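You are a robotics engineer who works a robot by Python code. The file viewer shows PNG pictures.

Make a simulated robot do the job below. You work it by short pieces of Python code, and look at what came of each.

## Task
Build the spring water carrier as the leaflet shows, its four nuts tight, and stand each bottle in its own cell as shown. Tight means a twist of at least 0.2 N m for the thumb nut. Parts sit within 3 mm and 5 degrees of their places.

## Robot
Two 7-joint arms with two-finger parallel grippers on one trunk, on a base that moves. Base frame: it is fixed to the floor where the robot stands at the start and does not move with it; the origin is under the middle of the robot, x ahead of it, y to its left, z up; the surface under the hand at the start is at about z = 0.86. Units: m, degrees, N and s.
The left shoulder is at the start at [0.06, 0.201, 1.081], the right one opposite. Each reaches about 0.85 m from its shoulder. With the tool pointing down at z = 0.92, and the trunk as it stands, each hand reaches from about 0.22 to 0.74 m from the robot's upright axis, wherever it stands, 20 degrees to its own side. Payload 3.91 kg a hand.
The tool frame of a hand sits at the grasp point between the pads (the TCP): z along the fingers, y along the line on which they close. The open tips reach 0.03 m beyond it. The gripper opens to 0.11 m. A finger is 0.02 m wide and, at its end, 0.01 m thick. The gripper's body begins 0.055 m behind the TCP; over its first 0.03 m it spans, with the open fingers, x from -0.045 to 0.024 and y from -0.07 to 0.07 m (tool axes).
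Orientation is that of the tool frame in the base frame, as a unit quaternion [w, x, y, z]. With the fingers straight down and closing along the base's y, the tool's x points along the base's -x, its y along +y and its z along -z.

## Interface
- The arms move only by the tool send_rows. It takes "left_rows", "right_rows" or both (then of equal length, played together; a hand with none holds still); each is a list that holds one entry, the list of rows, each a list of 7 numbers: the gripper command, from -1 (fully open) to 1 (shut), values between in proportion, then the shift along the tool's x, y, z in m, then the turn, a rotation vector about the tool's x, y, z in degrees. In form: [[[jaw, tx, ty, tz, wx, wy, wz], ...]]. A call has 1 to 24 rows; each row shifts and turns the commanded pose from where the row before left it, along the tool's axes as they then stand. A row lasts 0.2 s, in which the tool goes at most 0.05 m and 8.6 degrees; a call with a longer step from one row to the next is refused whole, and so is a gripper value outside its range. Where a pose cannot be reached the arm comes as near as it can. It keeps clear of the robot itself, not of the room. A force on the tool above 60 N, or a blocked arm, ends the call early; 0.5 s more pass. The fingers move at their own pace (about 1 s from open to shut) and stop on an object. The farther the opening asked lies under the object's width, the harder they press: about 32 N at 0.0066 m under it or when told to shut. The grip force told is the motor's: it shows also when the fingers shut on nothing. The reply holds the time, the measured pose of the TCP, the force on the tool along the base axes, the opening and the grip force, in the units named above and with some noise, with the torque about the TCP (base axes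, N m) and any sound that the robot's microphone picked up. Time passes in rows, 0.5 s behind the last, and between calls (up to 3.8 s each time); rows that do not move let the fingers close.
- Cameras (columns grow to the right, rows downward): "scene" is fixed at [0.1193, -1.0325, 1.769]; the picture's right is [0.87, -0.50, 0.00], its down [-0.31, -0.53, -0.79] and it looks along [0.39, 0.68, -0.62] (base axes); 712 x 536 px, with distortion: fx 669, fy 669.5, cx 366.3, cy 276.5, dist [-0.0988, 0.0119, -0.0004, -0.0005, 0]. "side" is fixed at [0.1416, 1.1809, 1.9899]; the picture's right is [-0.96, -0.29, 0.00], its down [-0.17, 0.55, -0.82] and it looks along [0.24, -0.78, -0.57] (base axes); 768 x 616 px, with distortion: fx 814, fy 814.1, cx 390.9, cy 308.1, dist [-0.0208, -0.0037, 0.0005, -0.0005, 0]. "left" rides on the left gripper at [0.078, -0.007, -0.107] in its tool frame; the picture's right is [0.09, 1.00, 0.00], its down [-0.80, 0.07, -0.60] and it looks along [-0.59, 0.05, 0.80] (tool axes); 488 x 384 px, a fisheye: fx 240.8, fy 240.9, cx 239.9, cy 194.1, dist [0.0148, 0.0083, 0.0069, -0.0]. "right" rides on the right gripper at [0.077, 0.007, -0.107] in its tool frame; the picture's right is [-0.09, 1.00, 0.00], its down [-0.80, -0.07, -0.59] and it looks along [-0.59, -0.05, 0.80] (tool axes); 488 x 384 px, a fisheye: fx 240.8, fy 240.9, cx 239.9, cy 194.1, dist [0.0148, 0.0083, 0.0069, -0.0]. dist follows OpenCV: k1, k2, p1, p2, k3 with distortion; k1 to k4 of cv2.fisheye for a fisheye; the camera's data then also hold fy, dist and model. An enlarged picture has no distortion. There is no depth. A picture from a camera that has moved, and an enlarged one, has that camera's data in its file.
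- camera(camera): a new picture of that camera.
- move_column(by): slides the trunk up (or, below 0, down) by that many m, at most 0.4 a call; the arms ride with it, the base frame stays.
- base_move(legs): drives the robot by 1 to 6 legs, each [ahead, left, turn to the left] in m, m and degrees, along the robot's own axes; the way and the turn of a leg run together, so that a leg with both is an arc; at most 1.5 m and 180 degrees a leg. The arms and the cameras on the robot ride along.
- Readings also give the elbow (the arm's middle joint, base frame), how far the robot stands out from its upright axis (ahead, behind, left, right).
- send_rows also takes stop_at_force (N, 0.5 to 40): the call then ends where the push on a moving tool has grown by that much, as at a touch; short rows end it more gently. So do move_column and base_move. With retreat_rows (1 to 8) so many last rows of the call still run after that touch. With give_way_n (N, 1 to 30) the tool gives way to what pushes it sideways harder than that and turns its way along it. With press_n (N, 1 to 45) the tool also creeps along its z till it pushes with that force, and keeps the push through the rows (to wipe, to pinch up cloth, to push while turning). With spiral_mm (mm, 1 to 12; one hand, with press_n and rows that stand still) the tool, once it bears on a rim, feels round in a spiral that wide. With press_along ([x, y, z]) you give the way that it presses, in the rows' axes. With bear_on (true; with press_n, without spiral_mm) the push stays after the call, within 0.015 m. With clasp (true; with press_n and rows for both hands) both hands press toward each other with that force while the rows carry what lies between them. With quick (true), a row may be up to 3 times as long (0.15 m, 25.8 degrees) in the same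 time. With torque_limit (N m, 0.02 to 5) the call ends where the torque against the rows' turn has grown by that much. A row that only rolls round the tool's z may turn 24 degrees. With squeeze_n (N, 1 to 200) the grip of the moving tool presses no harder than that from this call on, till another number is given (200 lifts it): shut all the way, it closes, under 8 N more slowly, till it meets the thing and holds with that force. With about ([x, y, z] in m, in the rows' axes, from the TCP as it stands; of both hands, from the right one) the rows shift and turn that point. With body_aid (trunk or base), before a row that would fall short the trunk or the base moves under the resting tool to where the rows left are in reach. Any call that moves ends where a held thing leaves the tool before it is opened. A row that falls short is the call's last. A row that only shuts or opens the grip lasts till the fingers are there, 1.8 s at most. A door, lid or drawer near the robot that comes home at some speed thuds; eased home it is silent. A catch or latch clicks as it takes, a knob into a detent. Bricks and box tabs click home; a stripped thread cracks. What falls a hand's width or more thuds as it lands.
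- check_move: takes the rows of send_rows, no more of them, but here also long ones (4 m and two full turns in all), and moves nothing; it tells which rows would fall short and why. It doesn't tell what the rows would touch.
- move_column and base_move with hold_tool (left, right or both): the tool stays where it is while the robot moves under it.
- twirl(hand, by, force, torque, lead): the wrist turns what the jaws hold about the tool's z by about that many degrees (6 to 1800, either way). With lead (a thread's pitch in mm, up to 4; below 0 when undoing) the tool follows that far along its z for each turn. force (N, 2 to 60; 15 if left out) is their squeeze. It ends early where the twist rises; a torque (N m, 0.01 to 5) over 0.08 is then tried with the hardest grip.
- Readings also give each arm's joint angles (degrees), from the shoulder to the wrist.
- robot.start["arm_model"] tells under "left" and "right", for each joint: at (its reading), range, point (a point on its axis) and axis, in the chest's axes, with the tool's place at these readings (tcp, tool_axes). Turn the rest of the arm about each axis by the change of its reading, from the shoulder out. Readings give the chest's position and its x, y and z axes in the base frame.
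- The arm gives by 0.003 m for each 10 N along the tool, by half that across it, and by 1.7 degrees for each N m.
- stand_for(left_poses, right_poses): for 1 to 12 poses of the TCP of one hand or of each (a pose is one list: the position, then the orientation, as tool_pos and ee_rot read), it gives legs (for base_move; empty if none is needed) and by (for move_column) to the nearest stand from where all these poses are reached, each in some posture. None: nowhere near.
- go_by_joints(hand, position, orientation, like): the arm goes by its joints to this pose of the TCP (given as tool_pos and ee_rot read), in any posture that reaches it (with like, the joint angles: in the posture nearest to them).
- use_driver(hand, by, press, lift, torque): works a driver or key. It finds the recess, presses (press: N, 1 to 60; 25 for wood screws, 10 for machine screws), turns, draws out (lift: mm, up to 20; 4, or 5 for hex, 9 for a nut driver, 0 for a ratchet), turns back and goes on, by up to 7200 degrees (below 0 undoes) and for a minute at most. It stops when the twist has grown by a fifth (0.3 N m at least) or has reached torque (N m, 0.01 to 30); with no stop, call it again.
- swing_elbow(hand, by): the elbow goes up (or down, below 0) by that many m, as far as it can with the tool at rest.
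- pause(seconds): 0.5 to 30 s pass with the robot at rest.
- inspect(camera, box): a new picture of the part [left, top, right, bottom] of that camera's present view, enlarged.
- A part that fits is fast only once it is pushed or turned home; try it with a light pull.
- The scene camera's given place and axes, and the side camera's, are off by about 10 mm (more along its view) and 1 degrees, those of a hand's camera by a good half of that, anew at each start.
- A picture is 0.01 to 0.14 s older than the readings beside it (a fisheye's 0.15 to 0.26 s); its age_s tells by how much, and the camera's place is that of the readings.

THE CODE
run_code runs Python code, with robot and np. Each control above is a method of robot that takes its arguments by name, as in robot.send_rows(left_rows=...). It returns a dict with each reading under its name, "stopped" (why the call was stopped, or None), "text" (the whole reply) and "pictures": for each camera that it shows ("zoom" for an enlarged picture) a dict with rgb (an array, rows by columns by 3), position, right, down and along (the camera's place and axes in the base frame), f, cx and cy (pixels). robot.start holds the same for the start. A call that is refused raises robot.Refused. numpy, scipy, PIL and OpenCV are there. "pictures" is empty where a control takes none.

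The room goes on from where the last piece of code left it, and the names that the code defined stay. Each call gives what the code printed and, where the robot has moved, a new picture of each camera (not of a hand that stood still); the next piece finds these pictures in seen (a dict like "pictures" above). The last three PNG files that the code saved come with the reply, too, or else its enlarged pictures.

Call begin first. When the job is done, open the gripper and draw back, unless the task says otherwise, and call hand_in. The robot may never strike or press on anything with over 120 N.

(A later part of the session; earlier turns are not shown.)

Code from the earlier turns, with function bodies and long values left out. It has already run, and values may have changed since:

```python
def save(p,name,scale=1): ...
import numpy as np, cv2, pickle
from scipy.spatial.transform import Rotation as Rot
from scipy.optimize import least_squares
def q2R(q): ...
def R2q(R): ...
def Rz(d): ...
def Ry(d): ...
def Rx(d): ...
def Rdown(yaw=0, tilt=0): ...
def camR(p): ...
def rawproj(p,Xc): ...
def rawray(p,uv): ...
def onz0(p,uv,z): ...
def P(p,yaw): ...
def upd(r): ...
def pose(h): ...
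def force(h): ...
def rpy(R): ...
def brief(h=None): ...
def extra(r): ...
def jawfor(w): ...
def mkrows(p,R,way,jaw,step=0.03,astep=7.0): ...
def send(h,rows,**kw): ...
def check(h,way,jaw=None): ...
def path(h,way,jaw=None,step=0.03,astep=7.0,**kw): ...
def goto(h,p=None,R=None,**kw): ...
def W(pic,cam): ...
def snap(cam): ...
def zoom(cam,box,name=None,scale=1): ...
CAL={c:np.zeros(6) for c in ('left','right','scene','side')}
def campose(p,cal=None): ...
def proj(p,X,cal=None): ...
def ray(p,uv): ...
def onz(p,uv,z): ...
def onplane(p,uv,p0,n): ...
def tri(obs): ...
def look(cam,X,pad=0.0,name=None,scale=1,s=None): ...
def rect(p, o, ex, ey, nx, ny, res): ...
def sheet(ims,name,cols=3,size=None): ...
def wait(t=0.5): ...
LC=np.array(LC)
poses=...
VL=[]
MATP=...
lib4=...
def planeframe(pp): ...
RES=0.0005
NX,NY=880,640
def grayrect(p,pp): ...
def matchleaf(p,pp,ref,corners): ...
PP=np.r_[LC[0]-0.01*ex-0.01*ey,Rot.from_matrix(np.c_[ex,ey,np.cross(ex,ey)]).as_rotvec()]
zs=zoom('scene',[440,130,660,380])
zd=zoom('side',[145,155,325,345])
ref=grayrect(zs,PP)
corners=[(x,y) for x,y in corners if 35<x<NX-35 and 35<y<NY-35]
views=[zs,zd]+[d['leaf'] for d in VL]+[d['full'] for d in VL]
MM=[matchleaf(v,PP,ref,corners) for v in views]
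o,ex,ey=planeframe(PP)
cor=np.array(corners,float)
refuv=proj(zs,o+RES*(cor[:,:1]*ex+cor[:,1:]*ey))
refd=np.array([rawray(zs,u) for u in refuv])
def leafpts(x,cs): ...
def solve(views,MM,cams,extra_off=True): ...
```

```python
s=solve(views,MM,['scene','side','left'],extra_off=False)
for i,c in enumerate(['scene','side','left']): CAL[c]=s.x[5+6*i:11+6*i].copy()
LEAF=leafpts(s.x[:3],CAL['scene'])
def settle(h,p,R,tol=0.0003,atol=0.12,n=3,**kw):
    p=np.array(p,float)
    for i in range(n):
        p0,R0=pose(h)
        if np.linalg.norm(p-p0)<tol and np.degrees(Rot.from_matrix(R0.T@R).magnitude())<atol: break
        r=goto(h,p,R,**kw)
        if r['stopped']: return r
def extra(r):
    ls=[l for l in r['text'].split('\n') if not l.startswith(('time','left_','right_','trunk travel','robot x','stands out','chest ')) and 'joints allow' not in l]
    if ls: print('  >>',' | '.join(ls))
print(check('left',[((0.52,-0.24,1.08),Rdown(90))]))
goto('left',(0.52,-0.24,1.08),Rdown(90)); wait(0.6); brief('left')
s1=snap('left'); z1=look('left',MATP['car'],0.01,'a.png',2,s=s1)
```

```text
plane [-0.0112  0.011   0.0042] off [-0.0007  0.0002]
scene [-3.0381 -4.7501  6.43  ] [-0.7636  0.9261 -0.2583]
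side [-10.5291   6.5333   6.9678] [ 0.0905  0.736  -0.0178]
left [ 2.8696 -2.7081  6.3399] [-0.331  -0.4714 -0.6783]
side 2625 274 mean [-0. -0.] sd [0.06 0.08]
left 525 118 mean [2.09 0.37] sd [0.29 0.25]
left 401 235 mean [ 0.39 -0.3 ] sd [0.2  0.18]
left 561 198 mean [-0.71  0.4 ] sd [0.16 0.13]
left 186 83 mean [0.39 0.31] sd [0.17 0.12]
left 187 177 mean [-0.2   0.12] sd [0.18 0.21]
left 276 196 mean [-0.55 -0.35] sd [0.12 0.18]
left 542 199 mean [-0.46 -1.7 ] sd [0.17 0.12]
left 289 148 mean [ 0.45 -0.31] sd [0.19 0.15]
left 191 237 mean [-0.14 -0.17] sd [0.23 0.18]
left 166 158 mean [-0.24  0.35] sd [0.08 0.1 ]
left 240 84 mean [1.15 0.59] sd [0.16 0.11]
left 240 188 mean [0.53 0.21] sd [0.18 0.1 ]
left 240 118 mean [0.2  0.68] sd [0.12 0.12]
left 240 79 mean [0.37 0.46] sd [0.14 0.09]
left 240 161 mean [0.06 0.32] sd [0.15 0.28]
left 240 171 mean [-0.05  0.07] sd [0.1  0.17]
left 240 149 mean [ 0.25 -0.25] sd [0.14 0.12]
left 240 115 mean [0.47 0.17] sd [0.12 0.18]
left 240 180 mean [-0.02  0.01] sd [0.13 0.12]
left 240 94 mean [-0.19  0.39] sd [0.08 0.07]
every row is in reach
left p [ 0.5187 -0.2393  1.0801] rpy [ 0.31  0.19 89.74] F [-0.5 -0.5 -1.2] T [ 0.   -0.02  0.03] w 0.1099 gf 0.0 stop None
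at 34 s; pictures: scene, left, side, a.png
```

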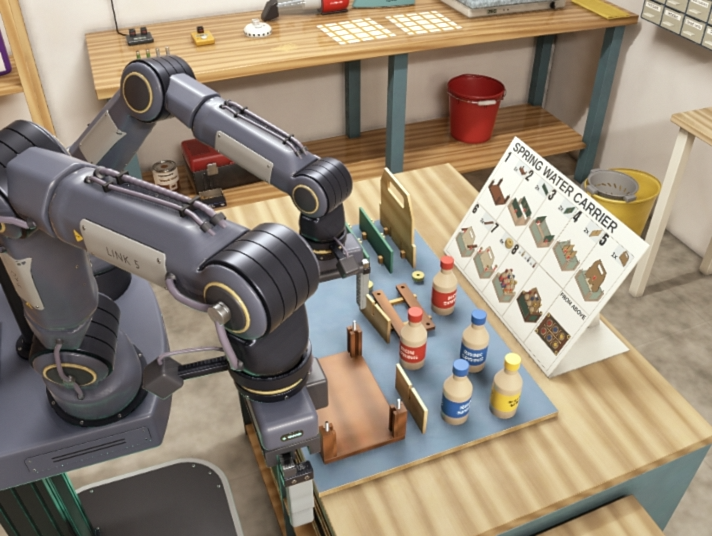

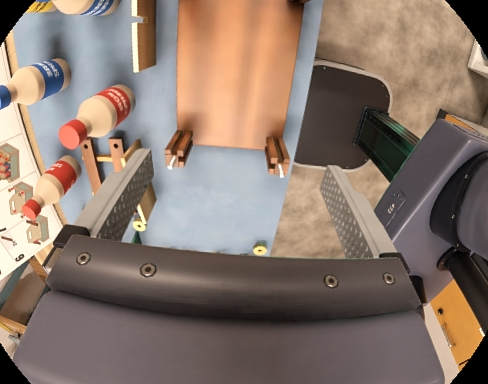

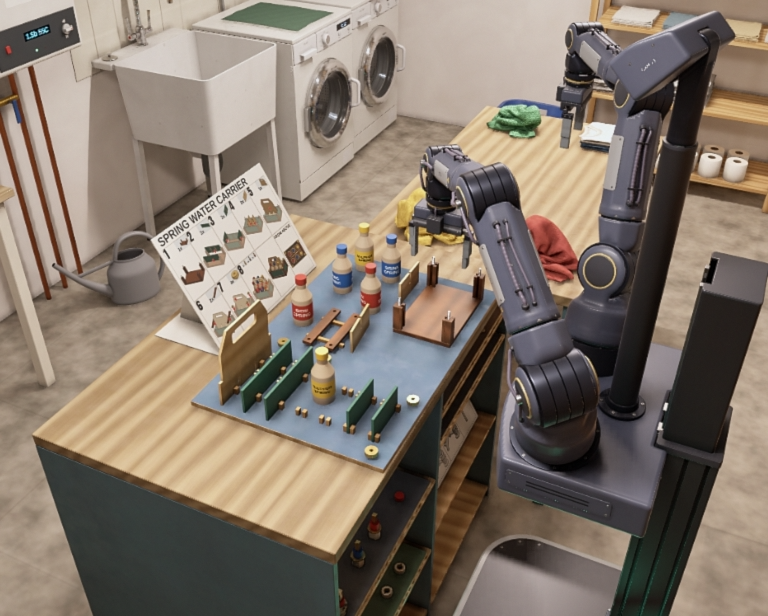

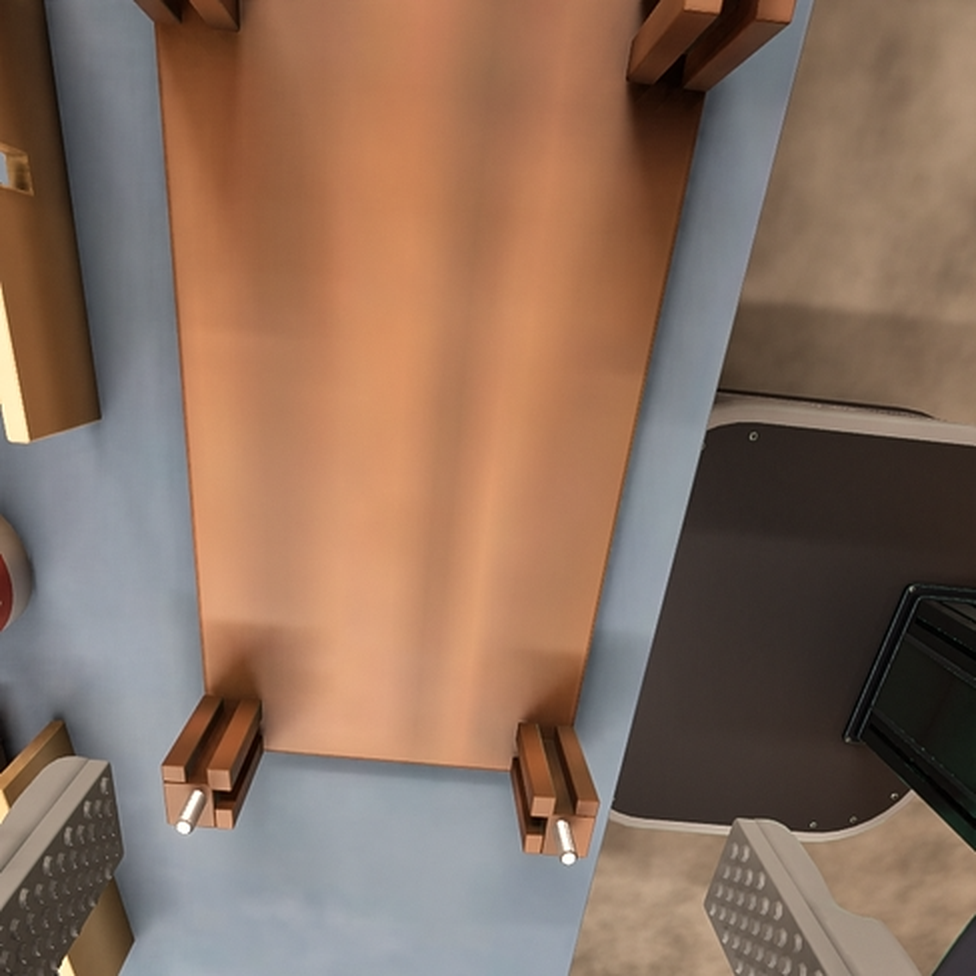

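```python
MM=[None if m is None else [(i,u+0.5) for i,u in m] for m in MM]
refd=np.array([rawray(zs,u+0.5) for u in refuv]); PXO=-0.5
import io,contextlib
with contextlib.redirect_stdout(io.StringIO()): s=solve(views,MM,['scene','side','left'],extra_off=False)
for i,c in enumerate(['scene','side','left']): CAL[c]=s.x[5+6*i:11+6*i].copy(); print(c,CAL[c][:3]*1000,np.degrees(CAL[c][3:]))
LEAF=leafpts(s.x[:3],CAL['scene'])
goto('left',(0.52,-0.32,1.06),Rdown(90)); wait(0.6); brief('left')
s2=snap('left')
studs0=[onz(z1,(184/2,827/2),0.965),onz(z1,(568/2,857/2),0.965)]; print(studs0)
z2=look('left',MATP['car'],0.012,'a.png',2,s=s2)
```

```text
scene [-1.4053 -5.0677  6.5396] [-0.7477  0.8352 -0.2023]
side [-11.426    5.618    7.6979] [ 0.08    0.7565 -0.0428]
left [ 2.1656 -3.634   6.5496] [-0.3477 -0.4964 -0.6647]
left p [ 0.5211 -0.3203  1.0599] rpy [-0.15 -0.17 90.15] F [-0.3  0.5 -0.5] T [-0.02 -0.    0.03] w 0.1099 gf 0.1 stop None
[array([ 0.5885, -0.1856,  0.965 ]), array([ 0.4699, -0.1856,  0.965 ])]
at 35 s; pictures: scene, left, side, a.png
```

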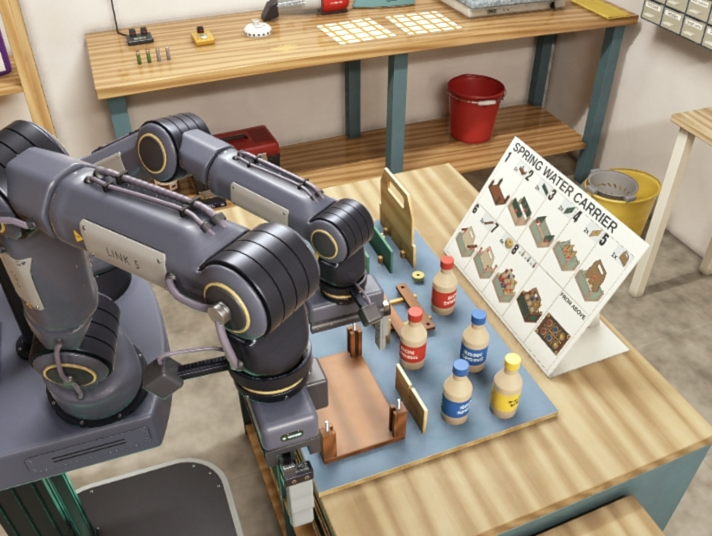

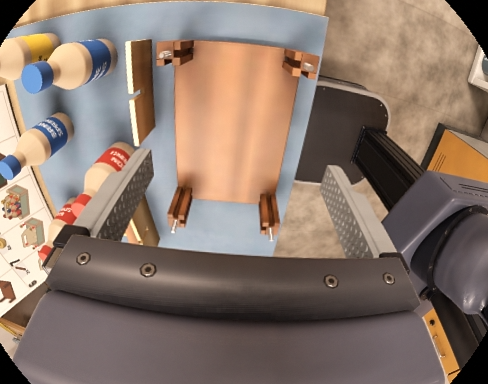

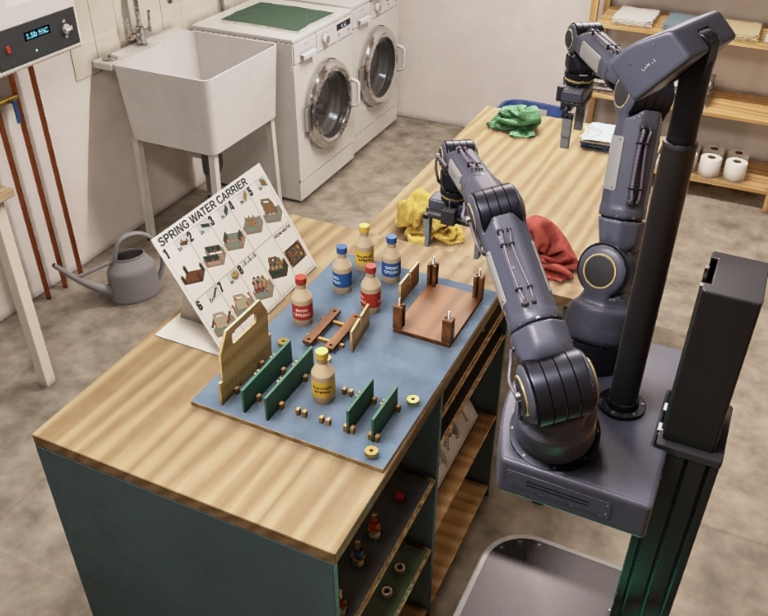

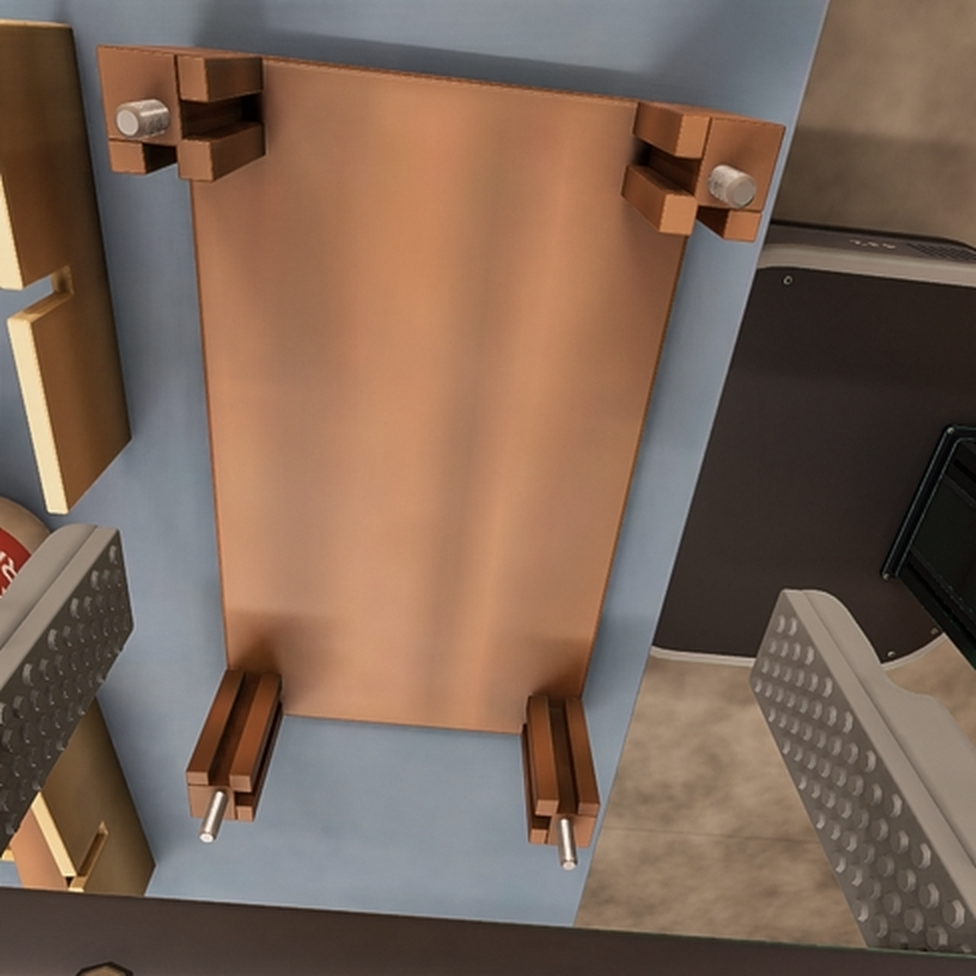

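```python
print(tri([(z1,(184/2,827/2)),(z2,(207/2,836/2))]),tri([(z1,(568/2,857/2)),(z2,(570/2,864/2))]))
print('base corners',tri([(z1,(264/2,750/2)),(z2,(281/2,713/2))]),tri([(z1,(512/2,770/2)),(z2,(523/2,732/2))]))
print('post top',tri([(z1,(163/2,782/2)),(z2,(187/2,782/2))]))
ZS=tri([(z1,(184/2,827/2)),(z2,(207/2,836/2))])[0][2]
ST0=[onz(z2,np.array(u)/2,ZS) for u in [(132,120),(737,189),(207,836),(570,864)]]; print(np.array(ST0))
zp=[look('left',[p-[0,0,0.015]],0.016,s=s2) for p in ST0]
print([p['f'] for p in zp])
sheet(zp,'a.png',2,700)
```

```text
(array([ 0.5886, -0.1857,  0.9653]), [np.float64(0.16), np.float64(0.16)]) (array([ 0.47  , -0.1861,  0.9658]), [np.float64(0.13), np.float64(0.13)])
base corners (array([ 0.5784, -0.1756,  0.8862]), [np.float64(0.59), np.float64(0.59)]) (array([ 0.4799, -0.1756,  0.8856]), [np.float64(0.08), np.float64(0.08)])
post top (array([ 0.5999, -0.1897,  0.9451]), [np.float64(0.18), np.float64(0.18)])
[[ 0.5876 -0.38    0.9653]
 [ 0.4709 -0.3797  0.9653]
 [ 0.5888 -0.1857  0.9653]
 [ 0.4697 -0.1855  0.9653]]
[1820.5, 1820.5, 1820.5, 1820.5]
at 35 s; pictures: a.png
```

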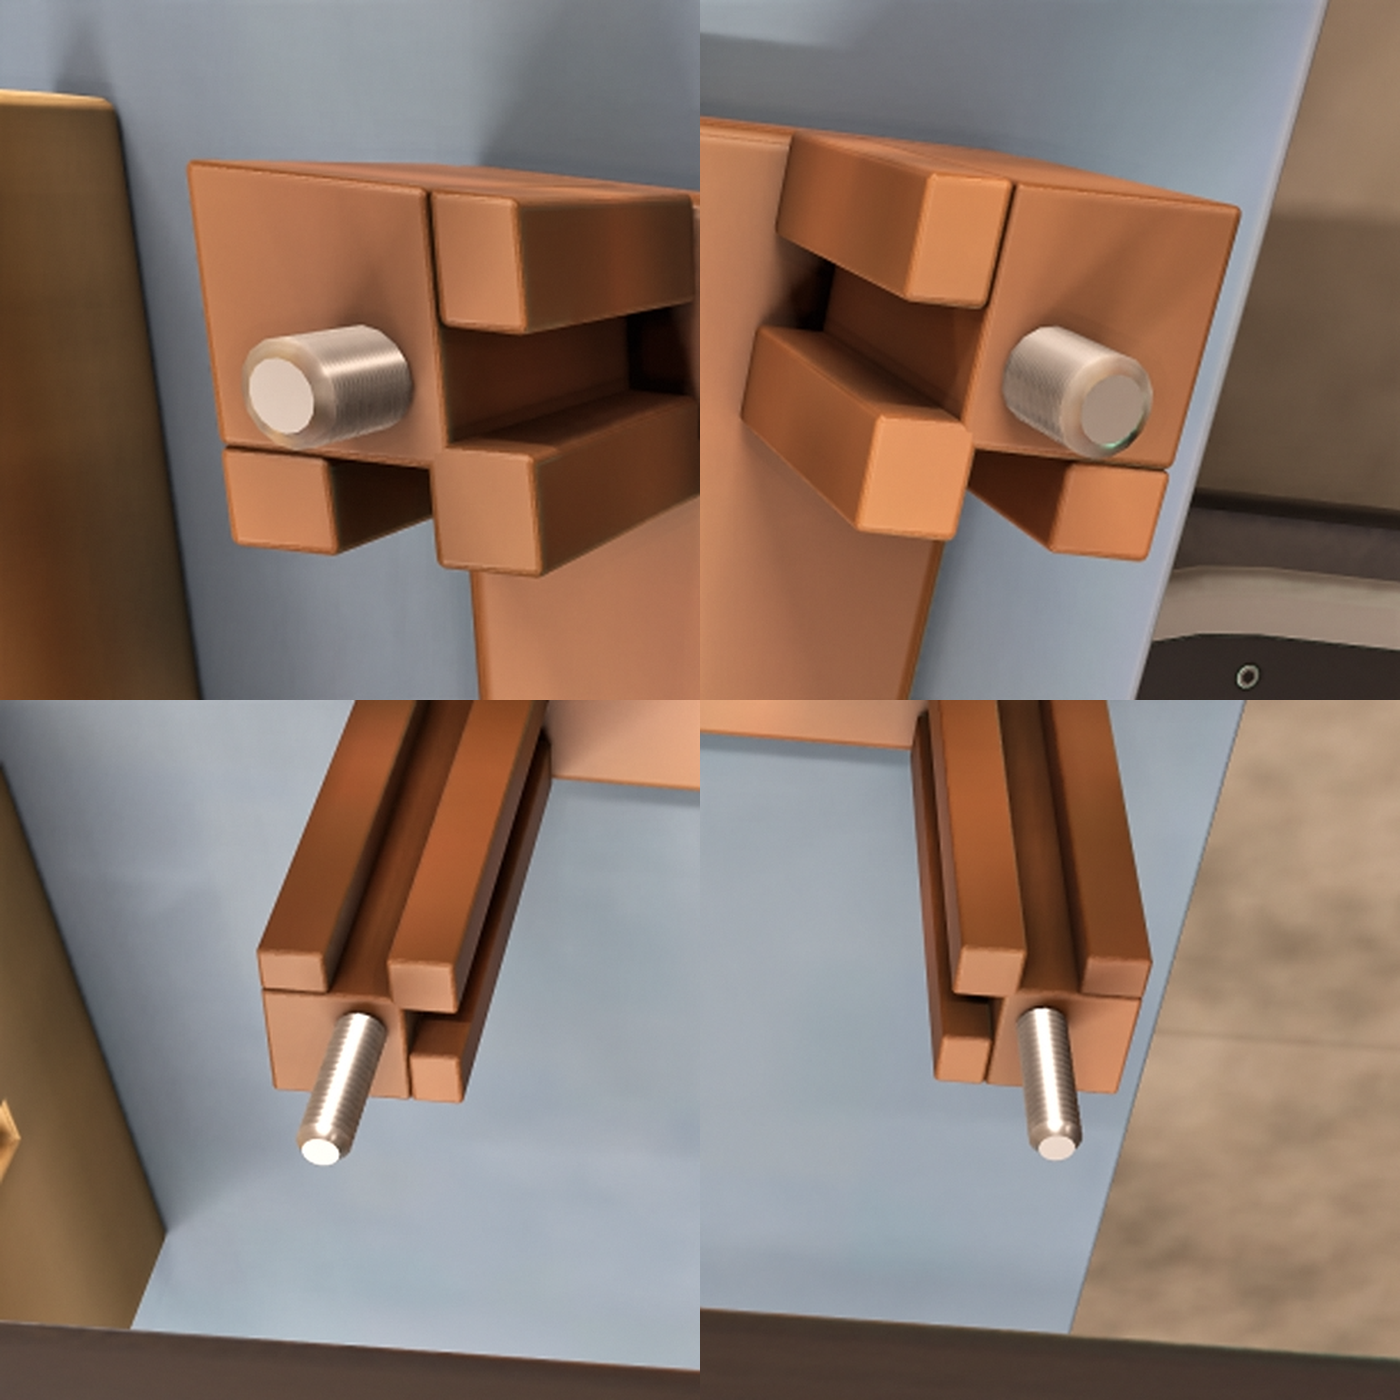

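```python
# names: per post (sa,sb); coords: (a,b,z) from params
def cpts(P):
    A,B,a1,a2,a3,a4,b1,b2,b3,b4,sa,sb,hs=P
    # long groove between a1(outer) and a2(inner); inner block to a3 ; end groove between b1 and b2 ; inner block to b3; a4/b4 groove floors
    return dict(oc=(A,B,0),e_o=(a3,B,0),e_g=(a3,b1,0),e_f=(a4,b1,0),i_e=(a3,b2,0),i_c=(a3,b3,0),i_l=(a2,b3,0),l_g=(a1,b3,0),l_o=(A,b3,0),l_f=(a1,b4,0),st=(sa,sb,hs))
picks={(1,-1):dict(oc=(188,159),e_o=(519,198),e_g=(528,334),e_f=(441,326),i_e=(534,453),i_c=(542,577),i_l=(439,570),l_g=(337,556),l_o=(230,546),l_f=(331,457),st=(281,396)),
(-1,-1):dict(oc=(1243,206),e_o=(928,173),e_g=(906,301),e_f=(986,309),i_e=(876,415),i_c=(856,529),i_l=(957,541),l_g=(1053,552),l_o=(1154,563),l_f=(1067,465),st=(1110,409)),
(1,1):dict(oc=(274,1088),l_o=(257,948),l_g=(323,951),l_f=(328,993),i_l=(388,958),i_c=(453,962),i_e=(457,1012),e_g=(461,1058),e_o=(464,1103),st=(320,1151)),
(-1,1):dict(oc=(1119,1094),l_o=(1152,960),l_g=(1088,957),l_f=(1081,995),i_l=(1026,950),i_c=(961,947),i_e=(955,995),e_g=(939,1036),e_o=(934,1080),st=(1056,1148))}
order=[(1,-1),(-1,-1),(1,1),(-1,1)]
def res(x):
    R=Rot.from_rotvec(x[3:6]).as_matrix(); c=cpts(x[6:]); out=[]
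    for k,sg in enumerate(order):
        for n,uv in picks[sg].items():
            X=x[:3]+R@(np.array(c[n])*[sg[0],sg[1],1])
            out.append(proj(zp[k],X)[0]-(np.array(uv)%700)*488/700)
    return np.r_[np.concatenate(out),(x[2]-0.9452)*1e4]
x0=np.r_[0.529,-0.283,0.945,0,0,0,np.array([70,108,63,56,49,55,101,94,87,93,59,97,20])/1000]
s=least_squares(res,x0,x_scale='jac'); print(s.x[:3],np.degrees(s.x[3:6]),dict(zip('A,B,a1,a2,a3,a4,b1,b2,b3,b4,sa,sb,hs'.split(','),(s.x[6:]*1000).round(2))),np.std(s.fun))
```

```text
[ 0.5293 -0.2817  0.9452] [ 0.0241  0.0663 -0.1322] {'A': np.float64(70.7), 'B': np.float64(108.48), 'a1': np.float64(63.27), 'a2': np.float64(56.26), 'a3': np.float64(48.86), 'a4': np.float64(54.69), 'b1': np.float64(101.04), 'b2': np.float64(94.14), 'b3': np.float64(86.7), 'b4': np.float64(92.48), 'sa': np.float64(59.73), 'sb': np.float64(97.62), 'hs': np.float64(19.16)} 1.2450915643660256
at 35 s; pictures: none, as the robot has not moved
```

```python
k=0
for i,sg in enumerate(order):
    for n in picks[sg]:
        print(sg,n,s.fun[k:k+2].round(1),onz(zp[i],(np.array(picks[sg][n])%700)*488/700,0.9452+(0.0192 if n=='st' else 0))); k+=2
def topview(p,c,z,half,res=0.0001,grid=0.005):
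    n=int(2*half/res)
    # picture: right = -v, down = -u
    im=rect(p,(c[0]+half,c[1]+half,z),(0,-1,0),(-1,0,0),n,n,res).copy()
    if grid:
        for g in np.arange(np.ceil((c[0]-half)/grid),(c[0]+half)/grid):
            y=int(round((c[0]+half-g*grid)/res)); cv2.line(im,(0,y),(12,y),(0,255,0),1); cv2.putText(im,'%d'%round(g*grid*1000),(14,y+4),0,0.4,(0,255,0),1)
        for g in np.arange(np.ceil((c[1]-half)/grid),(c[1]+half)/grid):
            x=int(round((c[1]+half-g*grid)/res)); cv2.line(im,(x,0),(x,12),(0,255,0),1); cv2.putText(im,'%d'%round(g*grid*1000),(x-14,24),0,0.4,(0,255,0),1)
    return im
sheet([topview(zp[i],(0.5293+0.06*order[i][0],-0.2817+0.0975*order[i][1]),0.9452,0.02,0.00007) for i in (2,0,3,1)],'a.png',2)
```

```text
(1, -1) oc [-2.2  0.4] [ 0.5995 -0.3904  0.9452]
(1, -1) e_o [0.1 0.6] [ 0.5779 -0.3903  0.9452]
(1, -1) e_g [-0.2  0.5] [ 0.5779 -0.3829  0.9452]
(1, -1) e_f [ 0.  -0.9] [ 0.5838 -0.3828  0.9452]
(1, -1) i_e [0.8 1.3] [ 0.578  -0.376   0.9452]
(1, -1) i_c [0.7 1. ] [ 0.578  -0.3686  0.9452]
(1, -1) i_l [-0.6 -2.3] [ 0.5853 -0.3683  0.9452]
(1, -1) l_g [ 1.  -0.3] [ 0.5925 -0.3685  0.9452]
(1, -1) l_o [ 1.7 -1.5] [ 0.6    -0.3684  0.9452]
(1, -1) l_f [-1.8  1.7] [ 0.5921 -0.3745  0.9452]
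(1, -1) st [ 0.8 -0.4] [ 0.5889 -0.3794  0.9644]
(-1, -1) oc [1.9 1.6] [ 0.4586 -0.3901  0.9452]
(-1, -1) e_o [ 1.9 -1.2] [ 0.4804 -0.3899  0.9452]
(-1, -1) e_g [-1.8 -0.9] [ 0.48   -0.3825  0.9452]
(-1, -1) e_f [-0.1  0.2] [ 0.4744 -0.3826  0.9452]
(-1, -1) i_e [ 2.3 -1. ] [ 0.4804 -0.3756  0.9452]
(-1, -1) i_c [-1.1  1.1] [ 0.4802 -0.3684  0.9452]
(-1, -1) i_l [-1.9  0.5] [ 0.4727 -0.3683  0.9452]
(-1, -1) l_g [-3.1  0.1] [ 0.4655 -0.3683  0.9452]
(-1, -1) l_o [-4.   0.2] [ 0.458  -0.3683  0.9452]
(-1, -1) l_f [ 3.  -1.8] [ 0.4661 -0.3738  0.9452]
(-1, -1) st [1.1 0.7] [ 0.4695 -0.3792  0.9644]
(1, 1) oc [-0.4 -0.4] [ 0.6002 -0.1733  0.9452]
(1, 1) l_o [-0.7 -0.4] [ 0.6001 -0.1951  0.9452]
(1, 1) l_g [0.5 1.4] [ 0.5928 -0.1954  0.9452]
(1, 1) l_f [-0.3 -1.2] [ 0.5928 -0.1891  0.9452]
(1, 1) i_l [-0.4  0.1] [ 0.5857 -0.1952  0.9452]
(1, 1) i_c [1.  1.1] [ 0.5785 -0.1953  0.9452]
(1, 1) i_e [0.4 0.3] [ 0.5784 -0.1877  0.9452]
(1, 1) e_g [-0.5 -1.1] [ 0.5783 -0.1805  0.9452]
(1, 1) e_o [-0.6 -0.3] [ 0.5783 -0.1733  0.9452]
(1, 1) st [ 0.6 -0.3] [ 0.5894 -0.1842  0.9644]
(-1, 1) oc [-1.2  0.7] [ 0.4587 -0.1731  0.9452]
(-1, 1) l_o [1.2 1.5] [ 0.459  -0.195   0.9452]
(-1, 1) l_g [ 0.5 -0.1] [ 0.4663 -0.1947  0.9452]
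(-1, 1) l_f [-1.  -1.2] [ 0.466  -0.1887  0.9452]
(-1, 1) i_l [0.9 1.2] [ 0.4734 -0.195   0.9452]
(-1, 1) i_c [ 0.9 -0.4] [ 0.4808 -0.1947  0.9452]
(-1, 1) i_e [-1.9 -1. ] [ 0.4803 -0.1871  0.9452]
(-1, 1) e_g [ 2.9 -0. ] [ 0.4812 -0.1804  0.9452]
(-1, 1) e_o [-0.2  0.3] [ 0.4807 -0.173   0.9452]
(-1, 1) st [-0.   0.3] [ 0.4698 -0.1839  0.9644]
at 35 s; pictures: a.png
```

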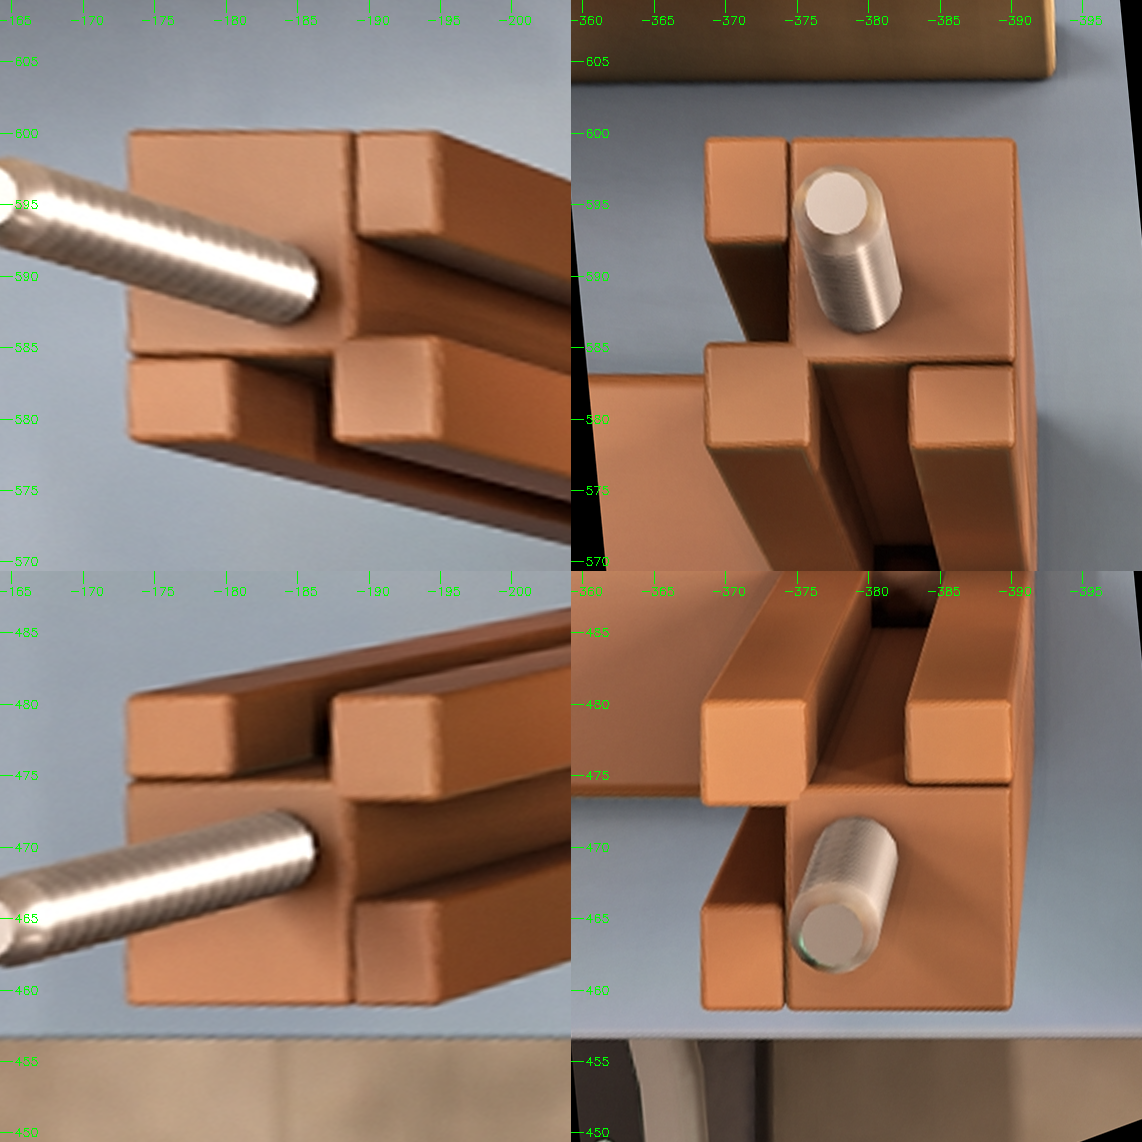

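```python
print(check('right',[((0.12,-0.62,1.15),Rdown(-45))]))
goto('right',(0.12,-0.62,1.15),Rdown(-45)); brief('right')
way=[((0.52,-0.2,1.14),Rdown(90)),((0.66,0.09,1.14),Rdown(90))]
print(check('left',way)); path('left',way); wait(0.6); brief('left')
s3=snap('left')
z3=look('left',[(0.66,0.02,0.87),(0.82,0.02,0.87),(0.66,0.23,0.94),(0.82,0.23,0.94)],0.01,'a.png',2,s=s3)
```

```text
every row is in reach
right p [ 0.122  -0.6213  1.1494] rpy [  0.    -0.26 -44.99] F [-0.7 -0.3  0.9] T [ 0.    0.   -0.02] w 0.1101 gf 0.1 stop None
every row is in reach
left p [0.6598 0.0909 1.1391] rpy [-0.15 -0.17 90.15] F [ 0.1 -0.9 -0.1] T [ 0.02  0.01 -0.01] w 0.1099 gf 0.1 stop None
at 43 s; pictures: scene, right, left, side, a.png
```

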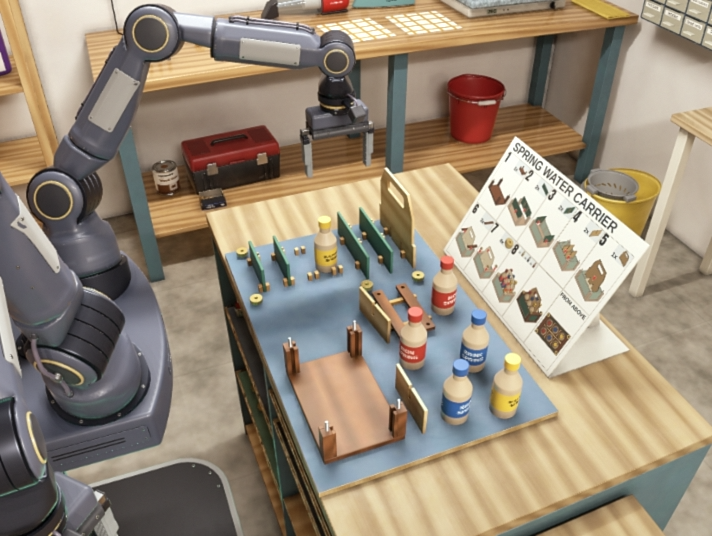

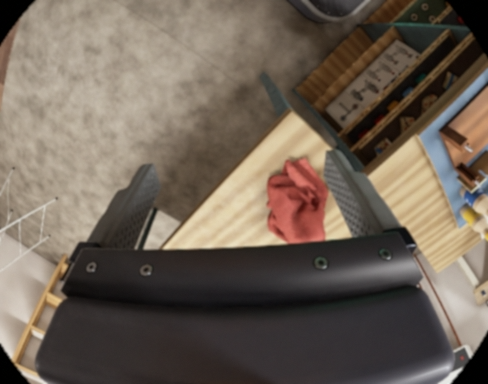

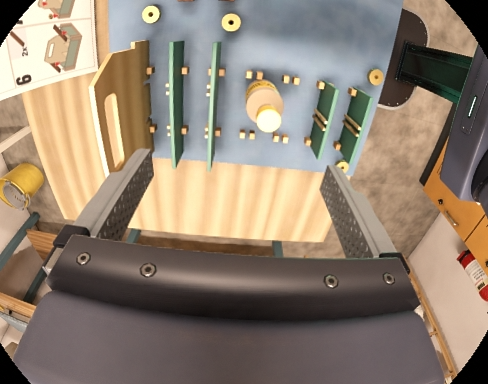

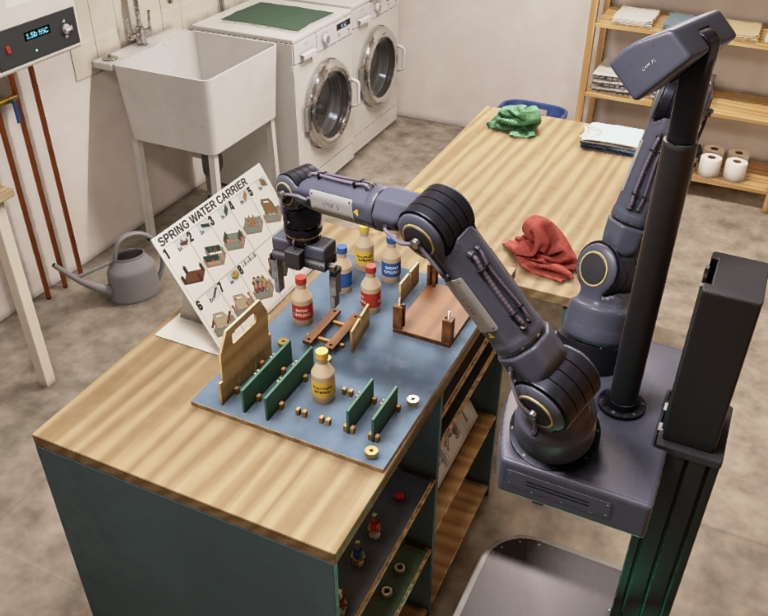

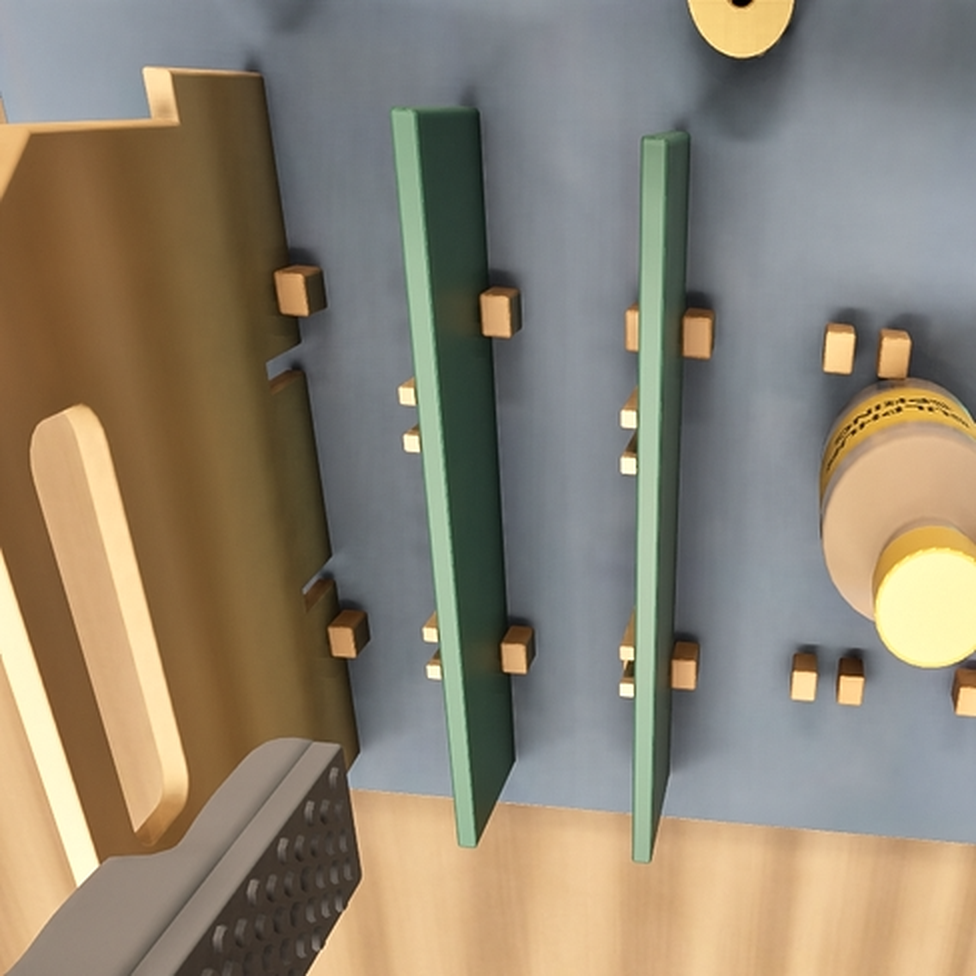

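```python
z3e=look('left',[(0.46,0.06,0.87),(0.56,0.06,0.87),(0.46,0.22,0.94),(0.56,0.22,0.94)],0.01,s=s3)
z3h=look('left',[(0.8,0.02,0.87),(0.8,0.22,0.87),(0.8,0.02,1.06),(0.8,0.22,1.06)],0.01,s=s3)
way=[((0.66,0.12,1.14),Rdown(0)),((0.68,0.16,1.13),Rdown(-90))]
print(check('left',way)); path('left',way); wait(0.6); brief('left')
s4=snap('left')
z4=look('left',[(0.66,0.02,0.87),(0.82,0.02,0.87),(0.66,0.23,0.94),(0.82,0.23,0.94)],0.01,'a.png',2,s=s4)
z4e=look('left',[(0.46,0.06,0.87),(0.56,0.06,0.87),(0.46,0.22,0.94),(0.56,0.22,0.94)],0.01,s=s4)
z4h=look('left',[(0.8,0.02,0.87),(0.8,0.22,0.87),(0.8,0.02,1.06),(0.8,0.22,1.06)],0.01,s=s4)
sheet([z3e,z4e,z3h,z4h],'b.png',2,732)
```

```text
every row is in reach
left p [0.68   0.1585 1.13  ] rpy [ -0.24  -0.1  -90.01] F [-0.6  0.1  0.3] T [-0.    0.01  0.02] w 0.1099 gf 0.0 stop None
at 50 s; pictures: scene, left, side, a.png, b.png
```

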